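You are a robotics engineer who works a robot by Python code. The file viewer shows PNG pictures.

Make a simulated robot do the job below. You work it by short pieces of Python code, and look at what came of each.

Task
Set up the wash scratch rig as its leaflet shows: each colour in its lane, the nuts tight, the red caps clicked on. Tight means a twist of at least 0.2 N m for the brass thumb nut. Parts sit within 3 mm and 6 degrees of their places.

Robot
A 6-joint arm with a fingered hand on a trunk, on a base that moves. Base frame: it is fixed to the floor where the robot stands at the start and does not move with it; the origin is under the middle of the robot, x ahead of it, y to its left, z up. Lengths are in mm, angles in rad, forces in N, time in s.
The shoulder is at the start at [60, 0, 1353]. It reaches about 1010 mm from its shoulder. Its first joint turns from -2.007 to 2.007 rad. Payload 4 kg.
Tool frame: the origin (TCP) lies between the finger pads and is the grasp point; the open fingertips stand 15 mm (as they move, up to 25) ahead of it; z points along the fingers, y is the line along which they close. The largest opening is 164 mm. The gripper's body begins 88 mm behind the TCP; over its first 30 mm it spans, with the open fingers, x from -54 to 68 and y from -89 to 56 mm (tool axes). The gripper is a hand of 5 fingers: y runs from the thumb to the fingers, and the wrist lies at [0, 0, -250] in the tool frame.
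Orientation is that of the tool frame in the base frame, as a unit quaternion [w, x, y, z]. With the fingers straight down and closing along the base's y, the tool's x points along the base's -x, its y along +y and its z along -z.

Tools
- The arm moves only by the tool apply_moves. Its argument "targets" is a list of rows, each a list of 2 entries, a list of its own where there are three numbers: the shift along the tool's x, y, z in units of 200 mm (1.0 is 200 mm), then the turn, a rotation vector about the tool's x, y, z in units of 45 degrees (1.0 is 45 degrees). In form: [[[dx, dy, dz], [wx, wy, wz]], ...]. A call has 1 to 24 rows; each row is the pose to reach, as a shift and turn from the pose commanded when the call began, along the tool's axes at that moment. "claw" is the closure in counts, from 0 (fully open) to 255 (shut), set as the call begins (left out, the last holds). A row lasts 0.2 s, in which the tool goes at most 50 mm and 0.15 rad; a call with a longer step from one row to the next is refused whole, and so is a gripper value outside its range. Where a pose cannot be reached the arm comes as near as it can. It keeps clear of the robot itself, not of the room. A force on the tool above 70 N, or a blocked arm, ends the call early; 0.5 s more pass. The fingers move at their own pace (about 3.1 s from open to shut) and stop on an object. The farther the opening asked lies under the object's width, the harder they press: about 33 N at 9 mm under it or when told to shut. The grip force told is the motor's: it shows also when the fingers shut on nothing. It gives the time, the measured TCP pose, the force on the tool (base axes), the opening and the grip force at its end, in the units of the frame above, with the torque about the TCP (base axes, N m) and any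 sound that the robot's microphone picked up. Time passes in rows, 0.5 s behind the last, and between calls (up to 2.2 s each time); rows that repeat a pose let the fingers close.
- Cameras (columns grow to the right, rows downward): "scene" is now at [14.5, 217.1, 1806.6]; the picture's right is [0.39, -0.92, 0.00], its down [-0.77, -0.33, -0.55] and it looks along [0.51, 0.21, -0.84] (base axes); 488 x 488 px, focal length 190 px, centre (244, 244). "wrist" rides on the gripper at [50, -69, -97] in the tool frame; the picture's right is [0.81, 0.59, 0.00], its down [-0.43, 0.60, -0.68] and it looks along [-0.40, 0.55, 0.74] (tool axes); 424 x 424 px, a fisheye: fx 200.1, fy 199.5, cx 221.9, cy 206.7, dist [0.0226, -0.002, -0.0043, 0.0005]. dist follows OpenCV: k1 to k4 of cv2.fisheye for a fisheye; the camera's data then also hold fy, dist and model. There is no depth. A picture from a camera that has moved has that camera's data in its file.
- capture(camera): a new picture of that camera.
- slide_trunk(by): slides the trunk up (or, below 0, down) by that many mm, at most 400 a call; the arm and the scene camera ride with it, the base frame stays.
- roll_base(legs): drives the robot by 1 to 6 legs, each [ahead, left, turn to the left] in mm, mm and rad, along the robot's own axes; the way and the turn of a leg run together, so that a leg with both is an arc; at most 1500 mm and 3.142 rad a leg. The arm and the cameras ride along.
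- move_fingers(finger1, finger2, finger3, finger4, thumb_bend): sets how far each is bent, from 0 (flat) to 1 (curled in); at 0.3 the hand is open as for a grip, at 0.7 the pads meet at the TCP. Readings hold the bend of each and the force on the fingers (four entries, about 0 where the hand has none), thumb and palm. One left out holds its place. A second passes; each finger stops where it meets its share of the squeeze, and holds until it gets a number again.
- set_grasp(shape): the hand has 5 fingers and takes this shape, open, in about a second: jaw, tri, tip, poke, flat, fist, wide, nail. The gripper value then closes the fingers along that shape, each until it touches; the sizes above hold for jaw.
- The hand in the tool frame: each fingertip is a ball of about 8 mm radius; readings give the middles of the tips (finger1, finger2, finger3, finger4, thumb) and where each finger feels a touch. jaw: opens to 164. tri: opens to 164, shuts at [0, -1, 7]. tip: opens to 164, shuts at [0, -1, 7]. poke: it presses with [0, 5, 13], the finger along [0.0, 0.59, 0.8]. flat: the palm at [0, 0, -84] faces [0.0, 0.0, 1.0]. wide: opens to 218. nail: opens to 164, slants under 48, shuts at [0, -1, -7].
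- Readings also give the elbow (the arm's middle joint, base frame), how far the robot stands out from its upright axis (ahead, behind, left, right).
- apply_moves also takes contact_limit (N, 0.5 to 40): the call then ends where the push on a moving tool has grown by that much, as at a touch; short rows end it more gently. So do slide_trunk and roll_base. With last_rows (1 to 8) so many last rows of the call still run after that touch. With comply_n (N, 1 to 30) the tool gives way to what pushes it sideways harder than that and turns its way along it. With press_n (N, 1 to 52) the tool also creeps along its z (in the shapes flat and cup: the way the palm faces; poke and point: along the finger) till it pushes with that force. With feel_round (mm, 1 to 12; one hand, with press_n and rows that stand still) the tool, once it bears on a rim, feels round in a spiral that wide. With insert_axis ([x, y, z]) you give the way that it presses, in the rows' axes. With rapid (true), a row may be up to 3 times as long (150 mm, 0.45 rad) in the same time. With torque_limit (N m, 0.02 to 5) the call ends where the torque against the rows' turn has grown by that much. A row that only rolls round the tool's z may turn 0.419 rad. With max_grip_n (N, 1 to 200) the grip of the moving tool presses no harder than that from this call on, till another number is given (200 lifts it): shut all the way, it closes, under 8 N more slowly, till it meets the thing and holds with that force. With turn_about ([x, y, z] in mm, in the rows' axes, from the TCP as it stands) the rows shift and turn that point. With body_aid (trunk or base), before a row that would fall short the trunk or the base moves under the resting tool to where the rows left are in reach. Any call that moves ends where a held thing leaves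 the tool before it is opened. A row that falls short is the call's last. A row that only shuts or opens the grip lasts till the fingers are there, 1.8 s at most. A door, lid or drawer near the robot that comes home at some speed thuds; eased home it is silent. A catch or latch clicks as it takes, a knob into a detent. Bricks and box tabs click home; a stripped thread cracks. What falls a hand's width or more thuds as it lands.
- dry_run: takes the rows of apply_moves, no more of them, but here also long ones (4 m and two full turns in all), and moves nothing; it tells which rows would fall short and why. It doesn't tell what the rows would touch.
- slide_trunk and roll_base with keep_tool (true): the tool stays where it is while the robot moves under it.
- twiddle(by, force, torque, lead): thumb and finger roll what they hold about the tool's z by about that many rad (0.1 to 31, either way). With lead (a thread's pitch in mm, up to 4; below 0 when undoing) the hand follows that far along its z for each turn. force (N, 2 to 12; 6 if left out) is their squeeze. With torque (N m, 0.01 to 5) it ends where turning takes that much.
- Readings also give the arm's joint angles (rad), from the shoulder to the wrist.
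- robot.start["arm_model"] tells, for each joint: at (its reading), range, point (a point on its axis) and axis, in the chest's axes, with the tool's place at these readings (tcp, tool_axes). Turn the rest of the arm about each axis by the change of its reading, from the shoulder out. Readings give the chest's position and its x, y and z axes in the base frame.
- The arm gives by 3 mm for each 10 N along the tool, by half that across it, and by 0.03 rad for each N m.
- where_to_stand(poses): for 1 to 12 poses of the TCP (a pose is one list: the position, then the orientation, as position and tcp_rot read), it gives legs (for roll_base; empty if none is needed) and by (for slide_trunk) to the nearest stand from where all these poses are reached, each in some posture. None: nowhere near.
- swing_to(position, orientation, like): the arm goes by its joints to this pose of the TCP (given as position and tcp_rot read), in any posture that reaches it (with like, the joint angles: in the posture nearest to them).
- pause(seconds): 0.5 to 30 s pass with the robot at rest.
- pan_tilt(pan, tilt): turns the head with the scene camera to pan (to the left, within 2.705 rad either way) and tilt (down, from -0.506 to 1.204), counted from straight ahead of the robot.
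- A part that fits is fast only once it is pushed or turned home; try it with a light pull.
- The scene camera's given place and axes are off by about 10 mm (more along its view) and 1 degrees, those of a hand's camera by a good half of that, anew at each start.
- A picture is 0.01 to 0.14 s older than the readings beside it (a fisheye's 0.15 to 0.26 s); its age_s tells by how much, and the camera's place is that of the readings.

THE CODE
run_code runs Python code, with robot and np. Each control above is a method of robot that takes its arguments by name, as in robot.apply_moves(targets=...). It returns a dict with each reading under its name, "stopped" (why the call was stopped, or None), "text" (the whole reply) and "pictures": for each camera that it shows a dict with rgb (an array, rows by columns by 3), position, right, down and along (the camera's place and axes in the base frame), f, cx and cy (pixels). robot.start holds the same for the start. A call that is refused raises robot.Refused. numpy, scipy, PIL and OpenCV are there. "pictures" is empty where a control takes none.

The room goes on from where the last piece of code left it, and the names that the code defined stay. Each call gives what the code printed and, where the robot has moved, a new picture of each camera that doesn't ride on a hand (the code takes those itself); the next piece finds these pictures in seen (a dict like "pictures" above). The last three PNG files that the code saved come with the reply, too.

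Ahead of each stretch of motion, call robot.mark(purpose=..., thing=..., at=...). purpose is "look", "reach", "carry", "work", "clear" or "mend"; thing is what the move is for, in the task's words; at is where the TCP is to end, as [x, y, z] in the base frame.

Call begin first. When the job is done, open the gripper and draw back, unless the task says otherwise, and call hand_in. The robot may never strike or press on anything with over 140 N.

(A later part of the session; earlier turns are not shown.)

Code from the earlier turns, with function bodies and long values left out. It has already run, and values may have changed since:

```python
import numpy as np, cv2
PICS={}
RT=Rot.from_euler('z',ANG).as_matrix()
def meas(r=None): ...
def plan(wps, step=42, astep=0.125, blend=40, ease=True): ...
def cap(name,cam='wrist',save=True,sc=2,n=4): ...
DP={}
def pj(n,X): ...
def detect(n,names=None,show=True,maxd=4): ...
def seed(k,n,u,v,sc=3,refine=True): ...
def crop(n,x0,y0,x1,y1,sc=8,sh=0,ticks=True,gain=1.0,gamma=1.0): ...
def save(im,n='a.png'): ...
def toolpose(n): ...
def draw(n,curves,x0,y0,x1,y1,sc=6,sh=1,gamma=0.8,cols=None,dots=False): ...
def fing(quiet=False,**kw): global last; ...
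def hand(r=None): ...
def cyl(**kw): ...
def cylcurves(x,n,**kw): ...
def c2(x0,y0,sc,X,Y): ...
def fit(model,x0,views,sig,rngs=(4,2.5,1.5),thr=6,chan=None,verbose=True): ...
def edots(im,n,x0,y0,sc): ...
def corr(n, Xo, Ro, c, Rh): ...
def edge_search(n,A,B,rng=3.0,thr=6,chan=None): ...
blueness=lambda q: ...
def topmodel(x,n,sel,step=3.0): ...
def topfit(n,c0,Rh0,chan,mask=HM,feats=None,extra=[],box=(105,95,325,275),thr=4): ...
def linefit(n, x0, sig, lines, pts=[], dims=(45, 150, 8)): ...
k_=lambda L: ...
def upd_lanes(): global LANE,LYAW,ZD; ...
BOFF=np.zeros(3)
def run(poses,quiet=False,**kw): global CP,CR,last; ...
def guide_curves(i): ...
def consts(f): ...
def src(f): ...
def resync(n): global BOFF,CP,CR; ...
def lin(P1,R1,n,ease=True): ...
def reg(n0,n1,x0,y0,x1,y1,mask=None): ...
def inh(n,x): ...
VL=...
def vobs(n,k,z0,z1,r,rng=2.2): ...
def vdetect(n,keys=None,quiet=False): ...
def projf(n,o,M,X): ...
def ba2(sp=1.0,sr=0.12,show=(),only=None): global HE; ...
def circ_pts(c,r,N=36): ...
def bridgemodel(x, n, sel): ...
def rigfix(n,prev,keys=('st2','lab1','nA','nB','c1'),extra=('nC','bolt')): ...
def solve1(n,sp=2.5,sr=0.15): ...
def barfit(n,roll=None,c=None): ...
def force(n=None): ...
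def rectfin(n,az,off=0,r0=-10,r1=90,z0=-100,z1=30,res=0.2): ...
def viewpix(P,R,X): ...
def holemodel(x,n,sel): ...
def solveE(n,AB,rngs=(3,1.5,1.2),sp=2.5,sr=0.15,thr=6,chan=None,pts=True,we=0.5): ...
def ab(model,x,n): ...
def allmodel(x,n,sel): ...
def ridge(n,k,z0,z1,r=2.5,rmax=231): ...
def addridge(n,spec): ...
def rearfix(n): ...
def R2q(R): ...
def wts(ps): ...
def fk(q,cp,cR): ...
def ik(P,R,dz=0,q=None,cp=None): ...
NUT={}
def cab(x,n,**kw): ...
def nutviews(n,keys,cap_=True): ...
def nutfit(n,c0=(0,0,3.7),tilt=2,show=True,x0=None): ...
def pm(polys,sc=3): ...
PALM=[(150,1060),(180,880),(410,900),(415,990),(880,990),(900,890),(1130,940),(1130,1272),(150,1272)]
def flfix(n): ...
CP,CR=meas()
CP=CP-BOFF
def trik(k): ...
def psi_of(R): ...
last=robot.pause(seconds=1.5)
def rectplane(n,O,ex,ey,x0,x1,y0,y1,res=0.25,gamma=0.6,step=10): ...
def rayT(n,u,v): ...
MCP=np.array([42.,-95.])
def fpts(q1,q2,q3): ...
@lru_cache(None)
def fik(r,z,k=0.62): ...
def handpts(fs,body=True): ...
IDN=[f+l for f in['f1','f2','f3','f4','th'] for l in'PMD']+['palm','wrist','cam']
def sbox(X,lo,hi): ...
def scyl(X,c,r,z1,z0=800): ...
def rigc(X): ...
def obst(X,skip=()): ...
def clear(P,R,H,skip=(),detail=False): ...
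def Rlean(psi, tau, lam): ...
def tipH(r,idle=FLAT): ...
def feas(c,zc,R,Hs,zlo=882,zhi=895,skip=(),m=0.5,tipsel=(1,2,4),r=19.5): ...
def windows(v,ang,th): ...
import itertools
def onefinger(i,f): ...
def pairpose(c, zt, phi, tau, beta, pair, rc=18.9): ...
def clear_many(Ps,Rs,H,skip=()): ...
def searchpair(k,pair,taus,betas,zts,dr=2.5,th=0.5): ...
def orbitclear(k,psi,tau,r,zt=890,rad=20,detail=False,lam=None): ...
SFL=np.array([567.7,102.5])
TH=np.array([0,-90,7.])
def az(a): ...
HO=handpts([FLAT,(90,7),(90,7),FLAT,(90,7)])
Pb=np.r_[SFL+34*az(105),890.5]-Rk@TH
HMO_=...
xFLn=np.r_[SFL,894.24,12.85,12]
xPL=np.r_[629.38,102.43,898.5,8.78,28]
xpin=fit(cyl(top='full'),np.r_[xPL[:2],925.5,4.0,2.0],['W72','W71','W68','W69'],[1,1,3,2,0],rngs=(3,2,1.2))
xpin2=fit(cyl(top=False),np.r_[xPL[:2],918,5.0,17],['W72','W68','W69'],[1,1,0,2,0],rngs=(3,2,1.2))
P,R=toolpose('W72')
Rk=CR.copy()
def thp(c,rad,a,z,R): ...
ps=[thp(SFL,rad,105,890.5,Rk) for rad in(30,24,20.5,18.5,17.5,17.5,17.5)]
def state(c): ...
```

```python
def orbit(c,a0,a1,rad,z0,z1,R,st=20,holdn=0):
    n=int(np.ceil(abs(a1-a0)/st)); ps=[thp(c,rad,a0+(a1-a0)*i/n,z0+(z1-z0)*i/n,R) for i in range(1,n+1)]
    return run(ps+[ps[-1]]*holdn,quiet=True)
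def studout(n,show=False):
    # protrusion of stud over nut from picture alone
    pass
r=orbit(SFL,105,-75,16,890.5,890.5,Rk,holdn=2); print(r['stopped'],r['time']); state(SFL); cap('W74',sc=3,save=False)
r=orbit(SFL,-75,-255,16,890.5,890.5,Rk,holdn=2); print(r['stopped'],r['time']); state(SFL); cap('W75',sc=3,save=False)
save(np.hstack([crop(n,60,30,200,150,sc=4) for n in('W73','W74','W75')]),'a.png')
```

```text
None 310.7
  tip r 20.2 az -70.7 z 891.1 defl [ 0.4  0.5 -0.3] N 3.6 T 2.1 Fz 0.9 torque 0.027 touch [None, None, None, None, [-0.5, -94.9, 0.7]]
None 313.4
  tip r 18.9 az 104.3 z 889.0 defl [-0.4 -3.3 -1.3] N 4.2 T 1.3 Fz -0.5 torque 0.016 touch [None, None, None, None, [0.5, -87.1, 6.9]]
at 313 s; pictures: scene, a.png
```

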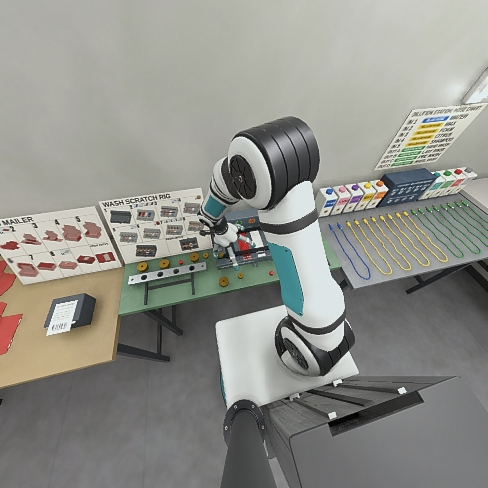

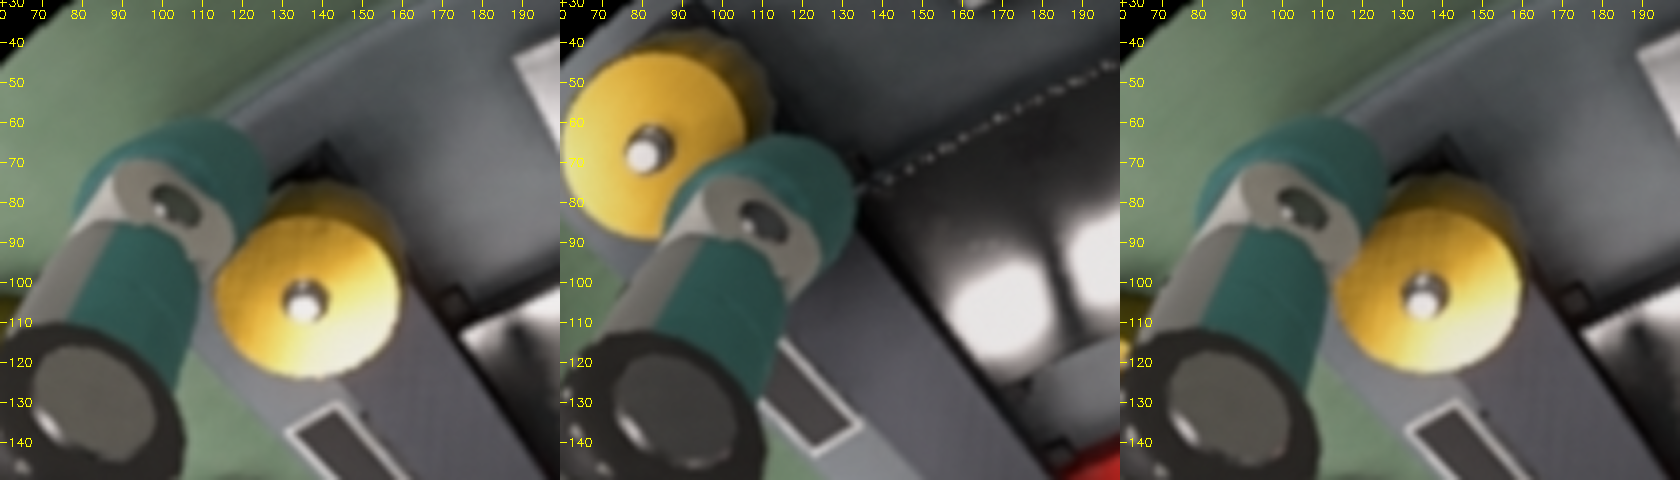

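```python
def topmodel_c(x,n,sel):
    A,B=circ_pts(x[:3],x[3],72)
    if sel is None: return np.arange(len(A))
    return A[sel],B[sel]
TM=pm([[(120,900),(110,450),(170,330),(230,230),(300,165),(385,200),(385,250),(345,310),(330,480),(400,900)],[(1055,90),(1200,130),(1260,330),(1272,500),(1230,600),(1170,930),(880,930),(935,620),(1000,600),(1030,480),(1025,380)],[(620,755),(705,755),(710,1000),(605,1000)],PALM])
def protr(n,c,zs=897.0,zn=894.2,verbose=True):
    s=fit(holemodel,np.r_[c,zs,2.1],[n],[3,3,0,0.3],rngs=(2,1.2,1),thr=8,verbose=False)
    x=fit(topmodel_c,np.r_[s[:2],zn,12.85],[n],[0.02,0.02,3,0.3],rngs=(3,1.5,1),thr=8,verbose=False)
    if verbose: print(n,'stud',s,'nut top',x,'protrusion %.2f'%(s[2]-x[2]))
    return s,x
for n in('W73','W75','W74'):
    DP[n]=DP['W72'].copy(); PICS[n]['mask']=TM if n!='W74' else HMO_
    solveE(n,[cab(xPL,n,top='full'),cab(NUT['nC'],n,top='full',bot=True),cab(np.r_[629.5,102.8,925.3,3.7,2],n,top='full')],rngs=(5,2,1.2),pts=False)
ims=[]
for n in('W72','W73','W75','W74'):
    s,x=protr(n,SFL); c=pj(n,np.array([s[:3]]))[0].astype(int)
    ims.append(draw(n,[circ_pts(s[:3],s[3])[0],circ_pts(x[:3],x[3])[0]],c[0]-28,c[1]-32,c[0]+28,c[1]+24,sc=7,dots=True))
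save(np.hstack(ims),'a.png')
```

```text
W73 TCP [585.42  37.05 924.3 ] rot [ 0.19  0.3  -0.06] off [ 1.24 -1.89 -1.32] sd [0.12 0.12 0.24] edges 255 0.1 {}
W75 TCP [584.96  36.13 923.  ] rot [0.24 0.44 0.13] off [ 0.39 -1.37 -2.63] sd [0.12 0.12 0.23] edges 249 0.12 {}
W74 TCP [593.46   2.54 926.53] rot [ 0.06 -0.04 -0.27] off [ 0.62 -4.04  0.91] sd [0.29 0.3  2.16] edges 24 0.18 {}
W72 stud [568.02 102.85 897.     1.88] nut top [568.02 102.85 895.05  12.56] protrusion 1.95
W73 stud [568.44 102.25 897.     1.91] nut top [568.44 102.25 894.92  12.38] protrusion 2.08
W75 stud [568.39 102.29 897.     1.85] nut top [568.39 102.28 894.15  12.42] protrusion 2.85
W74 stud [568.29 103.21 897.     2.2 ] nut top [568.29 103.21 895.4   12.81] protrusion 1.60
at 313 s; pictures: a.png
```

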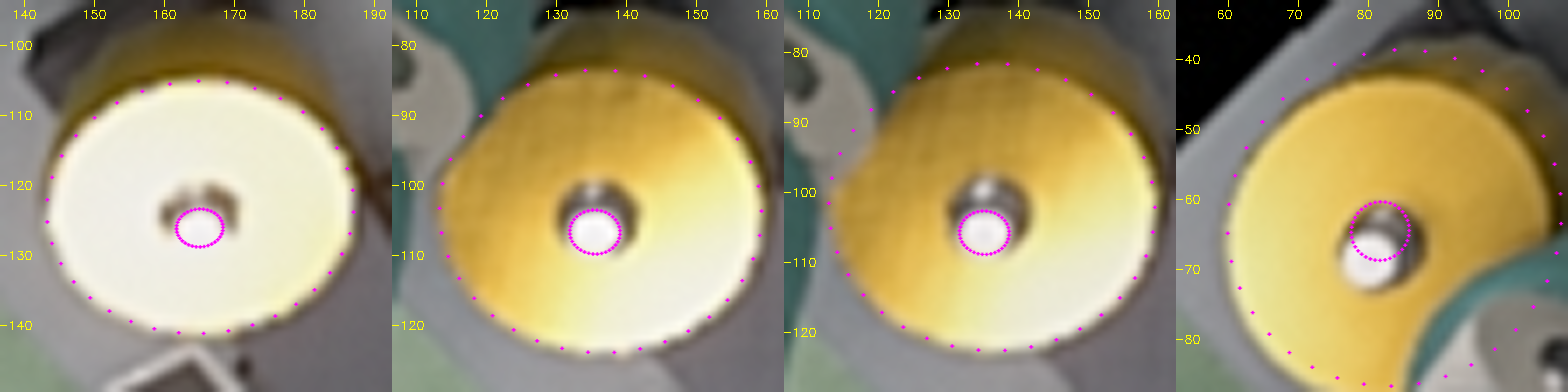

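```python
r=orbit(SFL,105,-255,15.5,891,891,Rk,st=22.5,holdn=2); print(r['stopped'],r['time']); state(SFL); cap('W76',sc=3,save=False)
def flt(n,prev):
    DP[n]=DP[prev].copy(); PICS[n]['mask']=TM
    solveE(n,[cab(xPL,n,top='full'),cab(NUT['nC'],n,top='full',bot=True),cab(np.r_[629.5,102.8,925.3,3.7,2],n,top='full')],rngs=(5,2,1.2),pts=False)
    return protr(n,SFL+[0.6,-0.2])
s,x=flt('W76','W75')
save(np.hstack([crop(n,60,30,200,150,sc=5) for n in('W75','W76')]),'a.png')
```

```text
None 317.5
  tip r 19.2 az 100.6 z 891.1 defl [ 0.2 -3.  -1.6] N 4.3 T 1.9 Fz -0.4 torque 0.024 touch [None, None, None, None, [-0.7, -88.2, 7.0]]
W76 TCP [586.7   36.47 925.  ] rot [0.2  0.41 0.16] off [ 2.01 -0.54 -1.12] sd [0.12 0.12 0.26] edges 244 0.17 {}
W76 stud [568.32 102.23 897.     1.86] nut top [568.32 102.23 893.41  12.43] protrusion 3.59
at 317 s; pictures: scene, a.png
```

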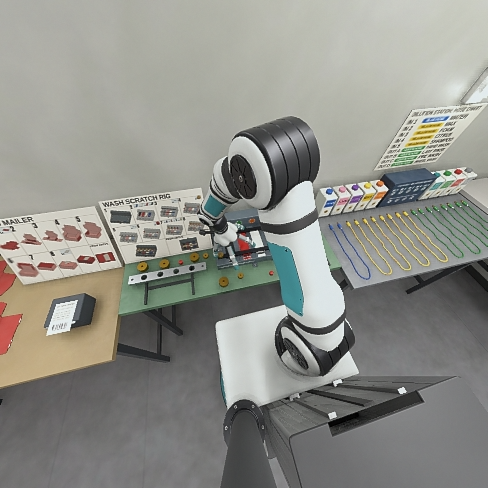

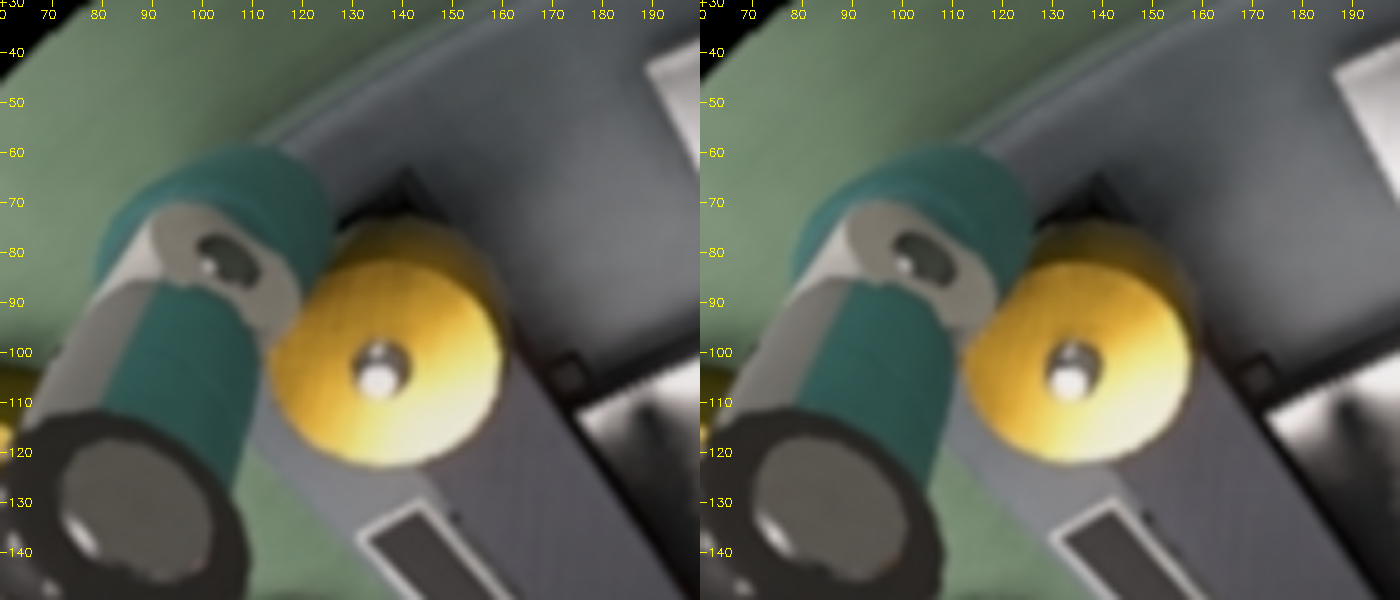

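```python
r=orbit(SFL,105,-255,15,890.5,890.5,Rk,st=22.5,holdn=2); print(r['stopped'],r['time']); state(SFL); cap('W77',sc=3,save=False)
s,x=flt('W77','W76')
save(np.hstack([crop(n,60,30,200,150,sc=5) for n in('W76','W77')]),'a.png')
```

```text
None 321.6
  tip r 18.7 az 103.9 z 890.4 defl [ 0.2 -3.  -1.6] N 3.7 T 0.5 Fz -0.2 torque 0.006 touch [None, None, None, None, [-1.6, -87.9, 7.3]]
W77 TCP [584.92  35.78 923.79] rot [0.36 0.32 0.12] off [ 0.09 -0.74 -1.83] sd [0.12 0.12 0.25] edges 253 0.13 {}
W77 stud [568.17 102.14 897.     1.88] nut top [568.17 102.14 892.92  12.44] protrusion 4.08
at 322 s; pictures: scene, a.png
```

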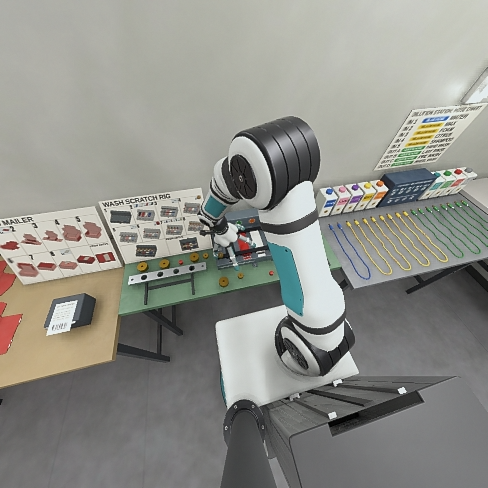

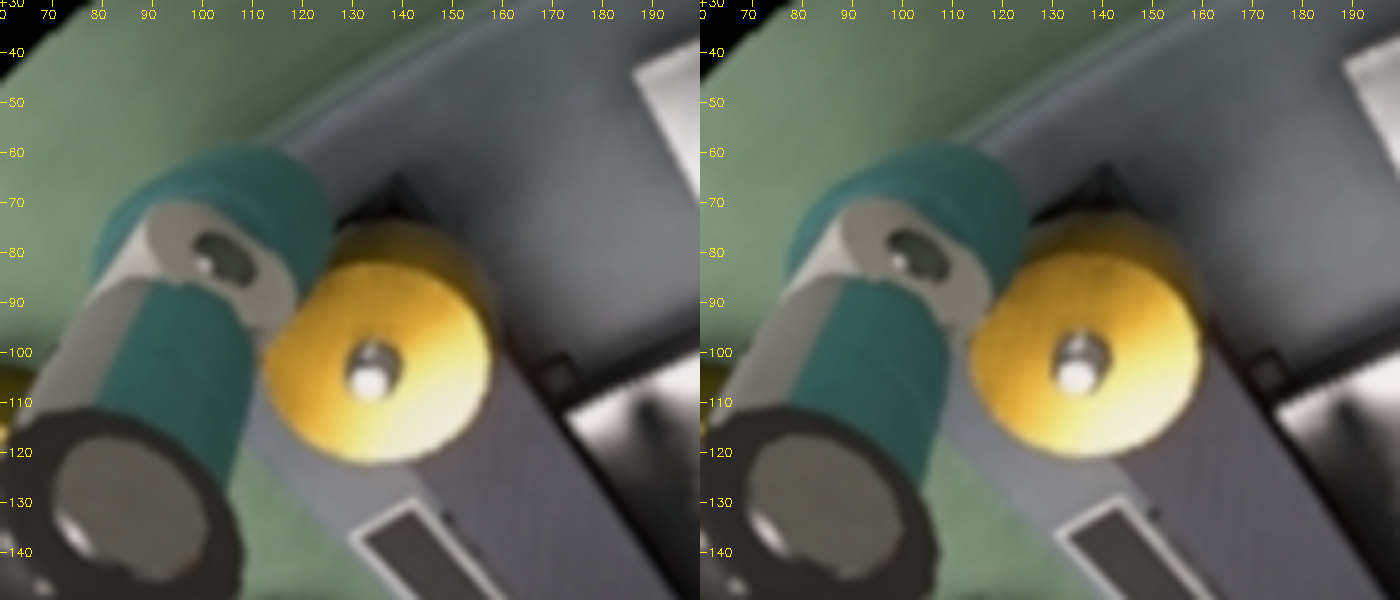

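```python
r=run([thp(SFL,14.5,108,890.5,Rk)],max_grip_n=24,quiet=True)
fing(thumb_bend=0.42); state(SFL)
last=robot.pause(seconds=0.6); hand(); state(SFL); print(meas()[0]-BOFF-CP,RT.T@np.array(last['wrist_torque']))
cap('W78',sc=3)
```

```text
t 323.4 None tips [[112.1, -37.0, -9.3], [53.7, 73.5, 7.2], [-52.9, 73.4, 6.0], [-113.0, -36.1, -10.3], [-0.3, -96.1, 3.2]] bend [0.0, 0.3, 0.3, 0.0, 0.24] ff [0.0, 0.0, 0.0, 0.0, 1.9, 0.1] F [-0.78  1.63 -1.5 ] w 112.6 gf 1.1 ['mean force: [-2.98, 2.92, -1.1]', 'touch: [-, -, -, -, [-1.2, -90.3, 4.7]]']
  tip r 19.9 az 109.6 z 890.9 defl [-0.3 -6.1 -3.8] N 4.2 T -0.3 Fz -1.1 torque -0.004 touch [None, None, None, None, [-1.2, -90.3, 4.7]]
tips [[112.1, -37.0, -9.3], [53.7, 73.5, 7.2], [-52.9, 73.4, 6.0], [-113.0, -36.1, -10.3], [-0.3, -95.8, 2.3]] bend [0.0, 0.3, 0.3, 0.0, 0.2] ff [0.0, 0.0, 0.0, 0.0, 1.5, 0.0]
  tip r 19.9 az 109.9 z 892.0 defl [-0.3 -5.8 -4.7] N 1.6 T -0.2 Fz -0.8 torque -0.002 touch [None, None, None, None, [-0.7, -90.2, 3.4]]
[-0.02 -1.89 -1.49] [ 0.01 -0.02 -0.02]
at 324 s; pictures: scene, W78.png
```

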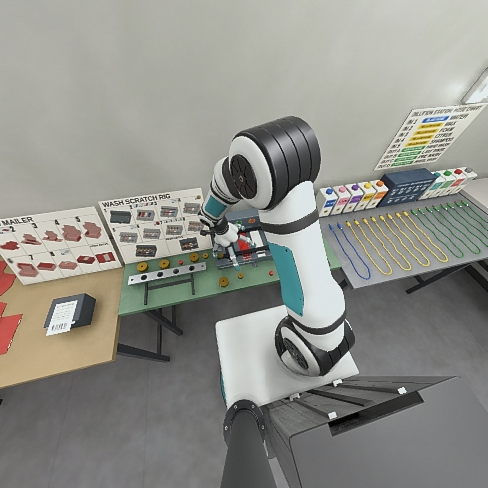

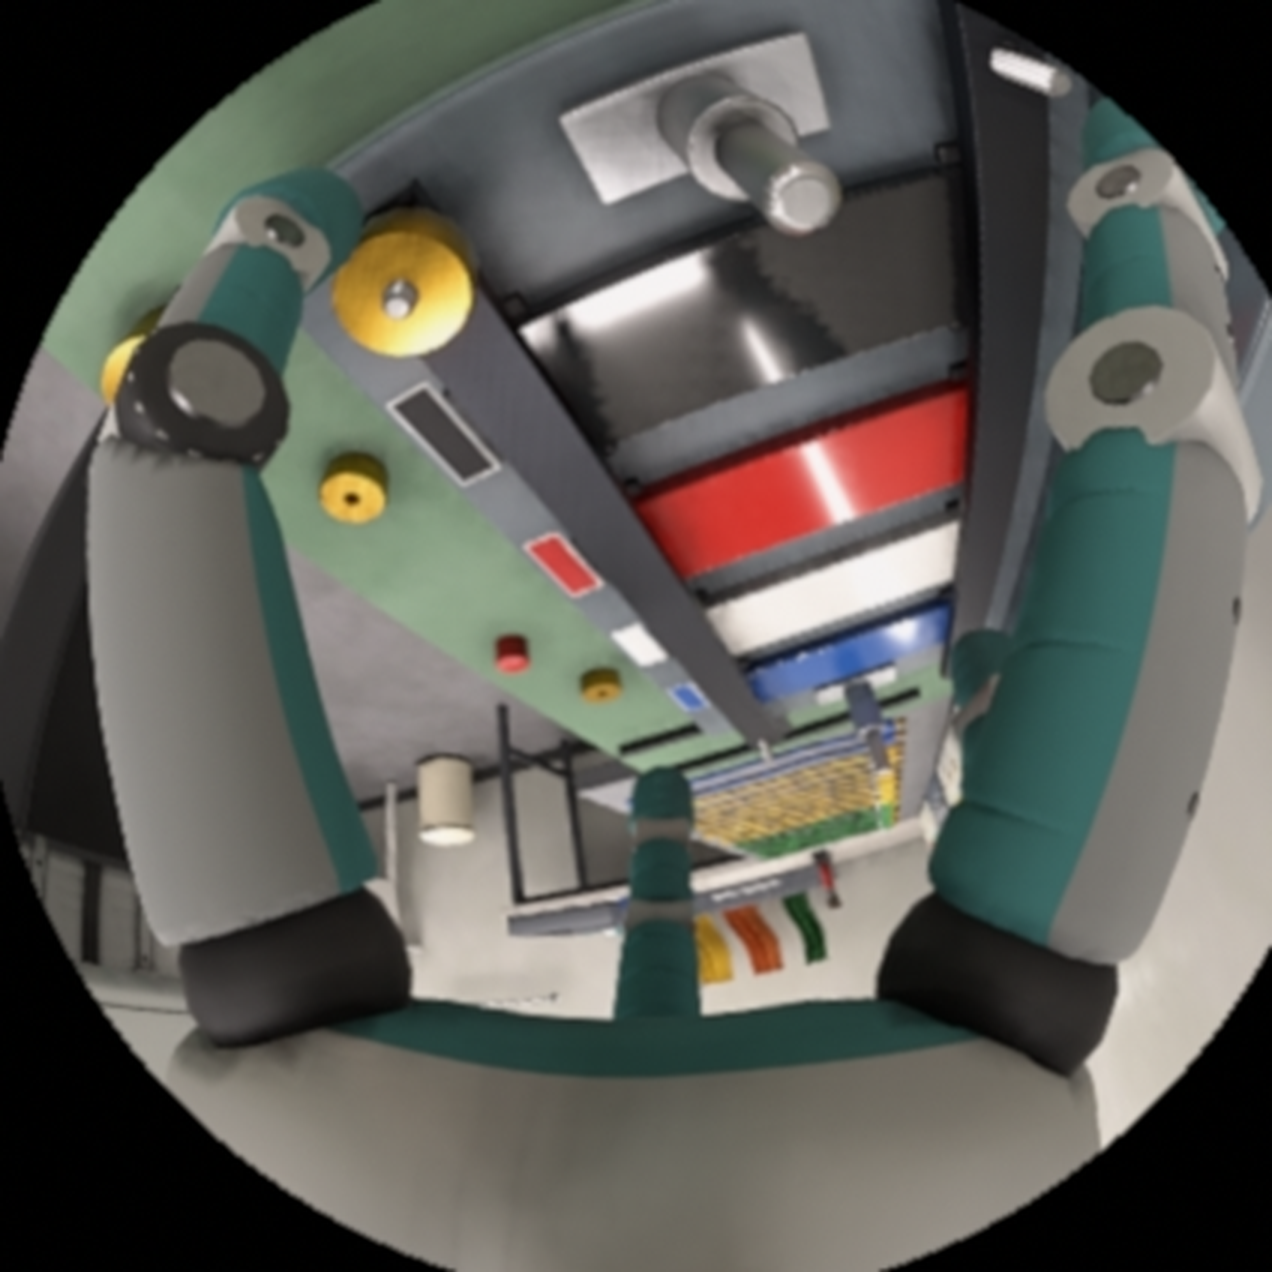

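```python
ps=lin(CP+np.r_[10*az(108),24],Rk,3)
r=run(ps,max_grip_n=200,claw=0)
last=robot.set_grasp(shape='poke'); hand()
last=robot.pause(seconds=0.5); hand(); print(last['text'])
cap('W79',sc=3)
```

```text
t 325.0  pos [581.35  42.78 949.8 ] err [ 0.21 -2.56  0.18] rerr [0.18 0.07 0.23] F [0.05 0.09 0.2 ] Tq [ 0.03 -0.01  0.  ] w 163.5 gf 0.1
tips [[24.0, -8.0, -27.8], [14.2, 21.1, -31.5], [-14.2, 19.8, -28.1], [-22.9, -7.0, -29.1], [-0.2, 4.7, 4.7]] bend [0.75, 0.77, 0.75, 0.76, 0.85] ff [0.0, 0.1, 0.0, 0.0, 0.0, 0.0]
tips [[25.6, -9.3, -30.7], [16.3, 21.4, -31.4], [-16.6, 21.6, -32.2], [-24.2, -8.0, -32.3], [0.2, 0.0, 6.2]] bend [0.75, 0.76, 0.75, 0.76, 0.83] ff [0.0, 0.0, 0.0, 0.0, 0.0, 0.0]
time: 327.1
position: [478.2, 333.4, 949.9]
tcp_rot: [0.146, 0.911, 0.381, 0.061]
ft_force: [-0.3, 0.3, 0.0]
mean force: [-0.17, -0.08, -0.33]
wrist_torque: [0.02, -0.01, -0.02]
gripper_width: 0.1
finger_force: 0.0
shape: poke
bend: [0.75, 0.76, 0.75, 0.76, 0.83]
finger forces: [0.0, 0.0, 0.0, 0.0, 0.0, 0.0]
fingertips: [[25.6, -9.3, -30.7], [16.3, 21.4, -31.4], [-16.6, 21.6, -32.2], [-24.2, -8.0, -32.3], [0.2, 0.0, 6.2]]
joint angles: [-0.393, 0.445, 0.0, 2.056, -0.471, 0.749, 2.094]
elbow: [263.7, 165.7, 1490.5]
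trunk travel left (down, up): [-716.0, 274.0]
robot x, y, heading: [104.2, -20.6, 0.558]
stands out: [581.0, 334.0, 316.0, 308.0]
chest position: [104.8, -17.1, 1186.2]
chest axes: [[0.8488, 0.5287, -0.0013], [-0.5287, 0.8488, -0.0015], [0.0003, 0.0019, 1.0]]
head pan, tilt: [-0.25, 0.949]
at 327 s; pictures: scene, W79.png
```

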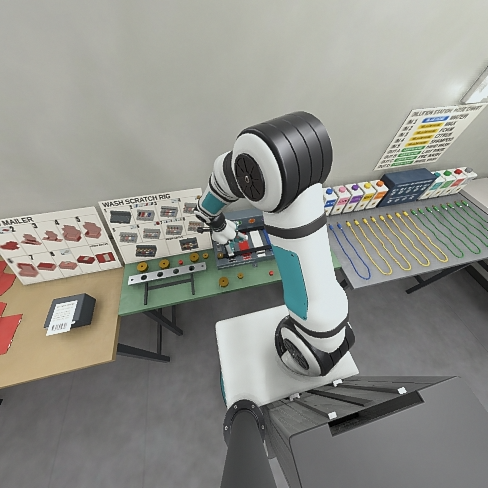

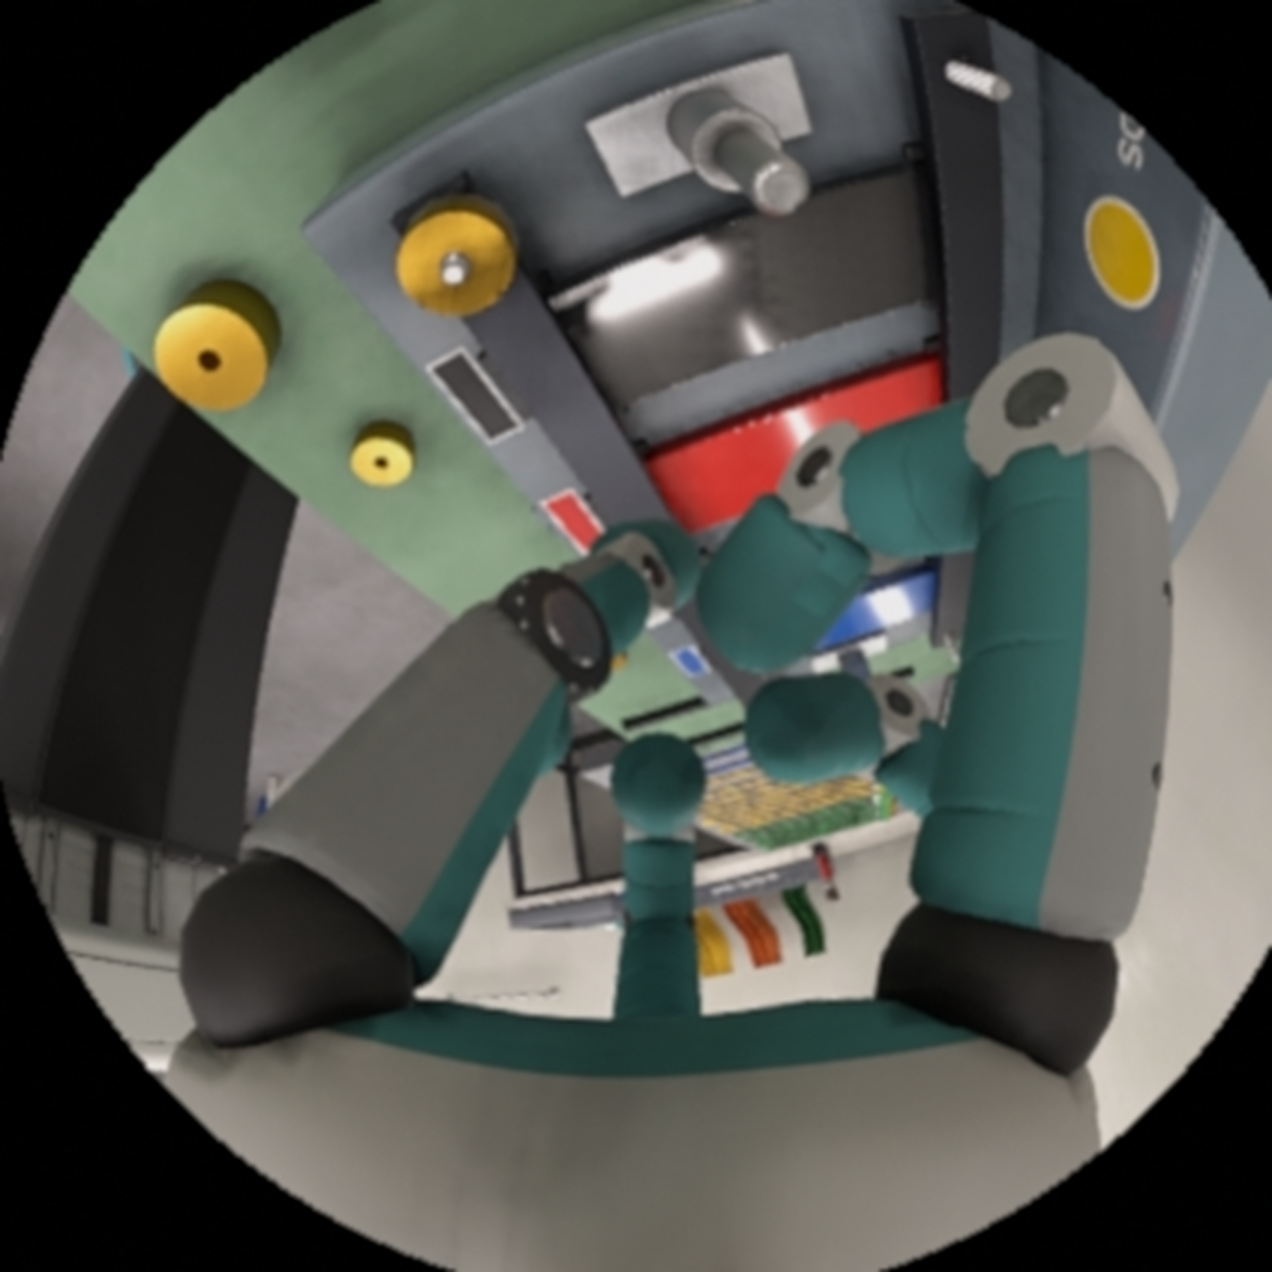

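```python
print(fik(27,-31.5).round(1).tolist())
save(np.hstack([rectfin('W79',54,9),rectfin('W79',270,10),rectfin('W79',-18,9)]),'a.png')
THP=np.array([MCP,[27,-38.3],[12.6,-11],[0,6.2]])
HP=handpts([(27,-31.5)]*4+[THP]); TP=np.array([0,0,6.2])
def orbP(k,R,rad,zt,angs=np.arange(0,360,20),skip=('bar',)):
    a=np.radians(angs); T=np.c_[VL[k][0]+rad*np.cos(a),VL[k][1]+rad*np.sin(a),np.full(len(a),zt)]
    X=(T-R@TP)[:,None,:]+HP[0]@R.T; D=obst(X,skip=skip)
    o={kk:(round(float((v-HP[1]).min()),1),IDN[HP[2][(v-HP[1]).min(0).argmin()]]) for kk,v in D.items()}
    return sorted(o.items(),key=lambda q:q[1][0])[:3]
for k in('RL','RR'):
    res=[]
    for psi,tau,lam in itertools.product(range(-180,180,10),(0,8,16,24,32),(120,150,180,210,240)):
        o=orbP(k,Rlean(psi,tau,lam),12,899.5); res.append((o[0][1][0],psi,tau,lam,o))
    res.sort(key=lambda q:-q[0]); print(k)
    for q in res[:10]: print('  ',q)
```

```text
[[42.0, -95.0], [74.4, -46.1], [47.6, -25.6], [27.0, -31.5]]
RL
   (2.1, -30, 24, 210, [('post', (2.1, 'thP')), ('leaf', (7.5, 'f1M')), ('house', (7.8, 'f2D'))])
   (2.0, -110, 24, 180, [('post', (2.0, 'f3D')), ('leaf', (3.8, 'thM')), ('house', (9.5, 'f1D'))])
   (1.9, -40, 24, 210, [('leaf', (1.9, 'f1M')), ('post', (5.5, 'thP')), ('house', (6.4, 'f2D'))])
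   (1.9, -30, 16, 210, [('leaf', (1.9, 'f1M')), ('house', (4.2, 'f2M')), ('post', (8.0, 'thM'))])
   (1.7, 110, 24, 180, [('leaf', (1.7, 'f3M')), ('post', (3.0, 'f2D')), ('house', (9.5, 'f4D'))])
   (1.6, 40, 24, 180, [('post', (1.6, 'f1D')), ('leaf', (2.7, 'f2M')), ('house', (9.5, 'f3D'))])
   (1.5, -180, 32, 180, [('post', (1.5, 'f2D')), ('leaf', (4.9, 'f4M')), ('house', (16.2, 'thM'))])
   (1.4, 110, 32, 180, [('post', (1.4, 'f2D')), ('leaf', (5.7, 'f3M')), ('house', (13.9, 'f4D'))])
   (1.3, 170, 32, 240, [('leaf', (1.3, 'f4M')), ('post', (3.4, 'f3M')), ('house', (6.2, 'thM'))])
   (1.1, -110, 24, 210, [('post', (1.1, 'f4D')), ('house', (6.7, 'f1D')), ('leaf', (6.8, 'thD'))])
RR
   (5.4, -40, 24, 210, [('post', (5.4, 'thP')), ('house', (6.4, 'f2D')), ('panel', (22.6, 'thD'))])
   (5.3, -180, 16, 180, [('post', (5.3, 'f2D')), ('house', (7.8, 'thM')), ('panel', (22.6, 'thD'))])
   (5.3, -30, 16, 180, [('house', (5.3, 'f2M')), ('post', (7.1, 'thM')), ('panel', (22.6, 'thD'))])
   (5.3, 30, 16, 180, [('house', (5.3, 'f3M')), ('post', (6.8, 'thP')), ('panel', (22.6, 'thD'))])
   (5.3, 40, 24, 150, [('post', (5.3, 'thP')), ('house', (6.4, 'f3D')), ('panel', (22.6, 'thD'))])
   (5.0, -20, 16, 210, [('house', (5.0, 'f2M')), ('post', (5.4, 'thM')), ('panel', (22.6, 'thD'))])
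   (5.0, -10, 24, 240, [('house', (5.0, 'f3D')), ('post', (5.8, 'thM')), ('panel', (22.6, 'thD'))])
   (4.6, -20, 24, 240, [('house', (4.6, 'f2D')), ('post', (7.0, 'thM')), ('panel', (22.6, 'thD'))])
   (4.4, 110, 16, 180, [('post', (4.4, 'f2D')), ('house', (5.3, 'f4M')), ('panel', (22.6, 'thD'))])
   (4.4, 170, 24, 240, [('house', (4.4, 'thM')), ('post', (5.7, 'f2M')), ('panel', (22.6, 'thD'))])
at 327 s; pictures: a.png
```

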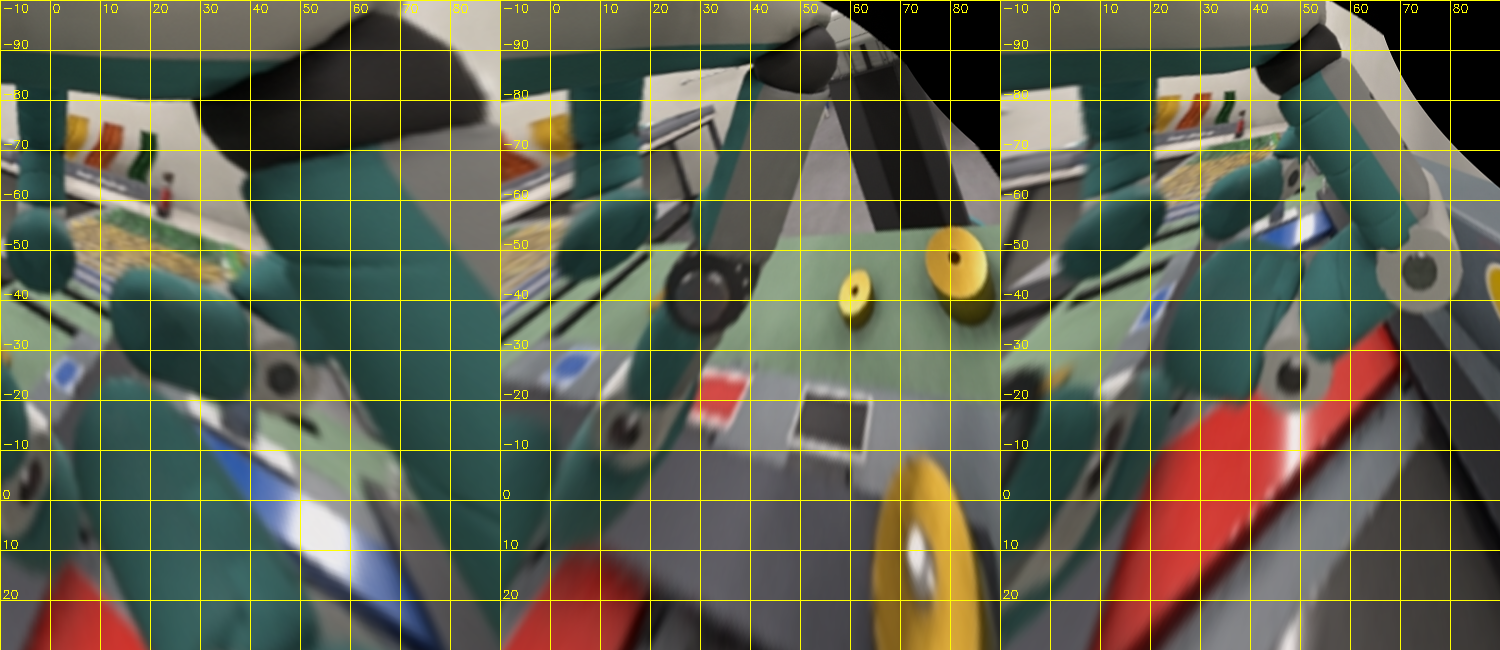

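```python
THP=np.array([MCP,[28.5,-39.5],[13.5,-11.5],[0,6.2]]); HP=handpts([(27,-31.5)]*4+[THP])
DP['W79']=DP['W77'].copy()
PKM=pm([[(180,900),(240,840),(490,590),(590,530),(660,510),(720,530),(780,470),(830,410),(960,390),(1000,330),(1110,330),(1190,490),(1140,950),(880,930),(900,820),(740,780),(700,680),(610,700),(450,990)],[(605,725),(712,725),(710,1000),(605,1000)],PALM])
PICS['W79']['mask']=PKM
SFL=np.array([568.0,102.3]); xFLn=np.r_[SFL,892.9,12.7,12]
def flp(n,prev=None,rngs=(5,2,1.2)):
    DP[n]=DP[prev].copy() if prev else np.zeros(6); PICS[n]['mask']=PKM
    print(detect(n,names=['st0','st1','st2','st3','nA','nD','w1'],maxd=5),end=' ')
    solveE(n,[cab(xPL,n,top='full'),cab(NUT['nC'],n,top='full',bot=True),cab(np.r_[629.5,102.8,925.3,3.7,2],n,top='full'),cab(xFLn,n,top='full',bot=True)],rngs=rngs)
flp('W79','W77'); resync('W79')
Rq=Rlean(-30,18,200); print(Rq@[0,.59,.8])
def pkp(c,rad,a,z,R): return (np.r_[c+rad*az(a),z]-R@TP,R)
P1=pkp(SFL,11,150,908,Rq)[0]
ps=plan([(P1+[0,-10,22],Rq),(P1,Rq)],step=20,blend=15); print([round(clear(P,R,HP),1) for P,R in ps])
r=run(ps); cap('W80',sc=3); flp('W80','W79'); hand()
```

```text
['st0'] W79 TCP [581.14  42.11 949.6 ] rot [0.17 0.01 0.06] off [ 0.   -3.23 -0.02] sd [0.09 0.1  0.13] edges 449 0.21 {'st0': 0.4}
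resync [581.14  42.11 949.6 ] BOFF [0.22 0.89 0.3 ]
[ 0.73 -0.22 -0.64]
[np.float64(39.7), np.float64(38.6), np.float64(39.5), np.float64(41.8), np.float64(36.7), np.float64(32.5), np.float64(29.5), np.float64(26.6), np.float64(18.5), np.float64(8.8), np.float64(4.7)]
t 329.8  pos [558.39 106.84 913.8 ] err [ 1.72 -0.31 -0.1 ] rerr [-0.17  0.29  0.16] F [-0.87 -0.3  -0.2 ] Tq [0.01 0.03 0.01] w 0.1 gf 0.2
['st1', 'st2', 'st3', 'nD', 'w1'] W80 TCP [557.55 107.32 914.61] rot [-0.2   0.19  0.29] off [0.88 0.18 0.71] sd [0.2  0.17 0.17] edges 218 0.14 {'st1': 0.2, 'st2': 0.3, 'st3': 0.1, 'nD': 0.2, 'w1': 0.5}
tips [[25.1, -8.4, -31.7], [16.3, 21.4, -31.4], [-16.6, 21.6, -32.2], [-24.2, -8.0, -32.3], [0.2, 0.0, 6.2]] bend [0.75, 0.76, 0.75, 0.76, 0.83] ff [0.1, 0.0, 0.1, 0.0, 0.1, 0.1]
at 330 s; pictures: scene, W80.png
```

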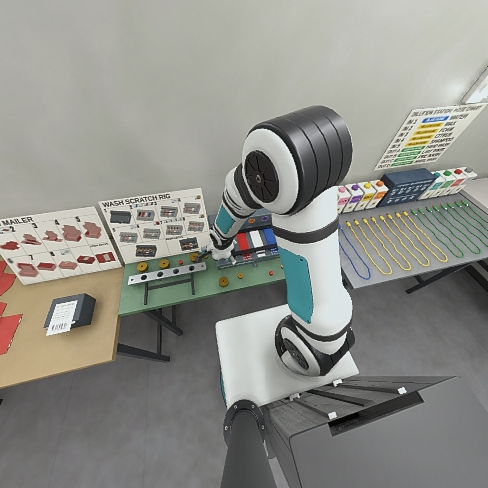

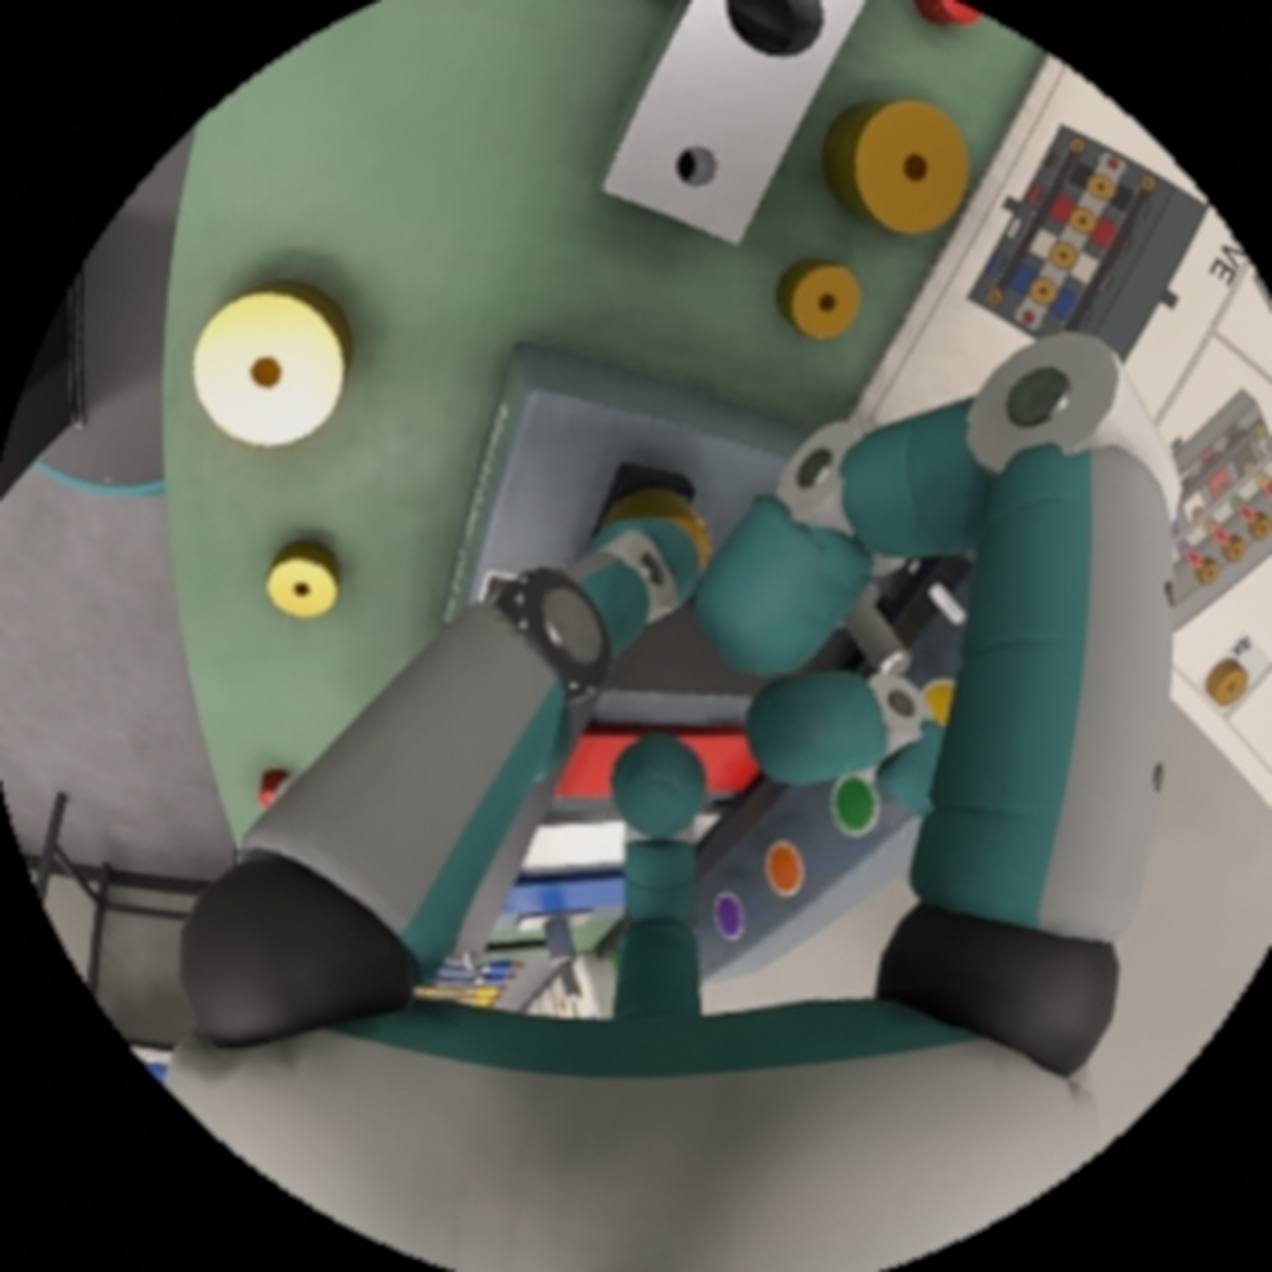

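```python
resync('W80'); Rq=CR.copy()
def vax(): return (CR.T@np.array([0,0,-1.])).tolist()
def pstate(c):
    mp,mR=meas(); P=mp-BOFF; tip=np.array(last['fingertips'][4]); T=P+mR@tip
    F=RT.T@np.array(last.get('mean force',last['ft_force'])); Fi=RT.T@np.array(last['ft_force']); Tq=RT.T@np.array(last['wrist_torque'])
    tc=(last.get('touch') or [None]*5); C=P+mR@np.array(tc[4]) if tc[4] is not None else T
    d=C[:2]-c; n_=d/np.linalg.norm(d); tcw=np.array([n_[1],-n_[0]])
    print('t',last['time'],last['stopped'],'| tip r %.1f az %.1f z %.1f'%(np.linalg.norm(T[:2]-c),np.degrees(np.arctan2(*(T[:2]-c)[::-1])),T[2]),'contact r %.1f az %.1f z %.1f'%(np.linalg.norm(d),np.degrees(np.arctan2(d[1],d[0])),C[2]),'defl',tip-TP,'N %.1f T %.1f Fz %.1f'%(F[:2]@n_,-F[:2]@tcw,F[2]),'inst T %.1f Fz %.1f'%(-Fi[:2]@tcw,Fi[2]),'torque %.3f'%(-F[:2]@tcw*np.linalg.norm(d)/1000),'ff',last['finger forces'],[i for i in range(4) if tc[i] is not None],last.get('sound'))
    return -F[:2]@tcw*np.linalg.norm(d)/1000
r=run([pkp(SFL,11,150,z,Rq) for z in(905,902.5,901,900)],quiet=True); pstate(SFL)
z=(CP+CR@TP)[2]
ps=[pkp(SFL,11,150,z,Rq)]*3+[pkp(SFL,11,a,z,Rq) for a in(140,128,116,105,105,105)]
r=run(ps,press_n=12,insert_axis=vax(),quiet=True); pstate(SFL)
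```

```text
resync [557.55 107.32 914.61] BOFF [ 0.84 -0.48 -0.81]
t 331.1 None | tip r 10.4 az 151.3 z 904.8 contact r 9.3 az 166.6 z 894.5 defl [-0.3  2.3 -1.3] N 3.7 T -1.3 Fz 8.5 inst T -1.3 Fz 8.5 torque -0.013 ff [0.0, 0.1, 0.1, 0.1, 9.0, 0.1] [] None
t 333.1 None | tip r 9.0 az 109.9 z 904.4 contact r 7.6 az 127.6 z 894.7 defl [-0.1  1.9  0.1] N -0.4 T 7.6 Fz 13.4 inst T 5.8 Fz 11.6 torque 0.057 ff [0.0, 0.0, 0.1, 0.0, 12.6, 0.0] [] None
at 333 s; pictures: scene
```

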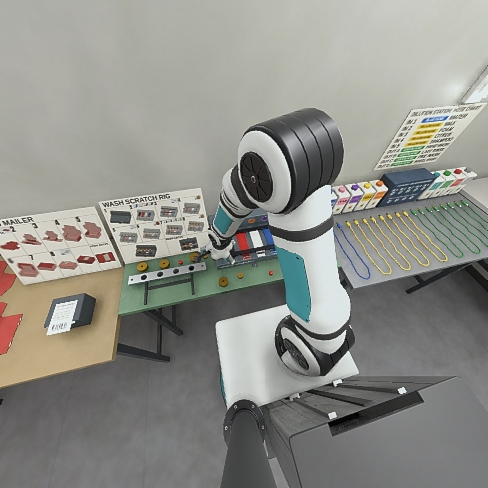

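```python
z=(CP+CR@TP)[2]
ps=[pkp(SFL,13,104,z,Rq),pkp(SFL,14.5,103,z,Rq)]+[pkp(SFL,14.5,103,z,Rq)]*2
r=run(ps,press_n=12,insert_axis=vax(),quiet=True); pstate(SFL)
z=(CP+CR@TP)[2]
ps=[pkp(SFL,14.5,103,z,Rq)]*4+[pkp(SFL,14.5,a,z,Rq) for a in(96,89,82,75,75,75)]
r=run(ps,press_n=28,insert_axis=vax(),quiet=True); pstate(SFL)
cap('W81',sc=3)
```

```text
t 334.2 None | tip r 11.7 az 103.0 z 903.3 contact r 9.1 az 105.8 z 893.5 defl [-0.1  1.9  0.1] N -4.2 T 3.9 Fz 11.3 inst T 3.5 Fz 10.0 torque 0.035 ff [0.0, 0.1, 0.0, 0.0, 10.2, 0.0] [] None
t 336.4 None | tip r 14.0 az 78.4 z 904.1 contact r 10.0 az 72.9 z 893.5 defl [-0.1  2.2 -1. ] N -6.5 T 10.2 Fz 31.0 inst T 9.4 Fz 31.1 torque 0.102 ff [0.1, 0.0, 0.1, 0.1, 31.5, 0.1] [] None
at 336 s; pictures: scene, W81.png
```

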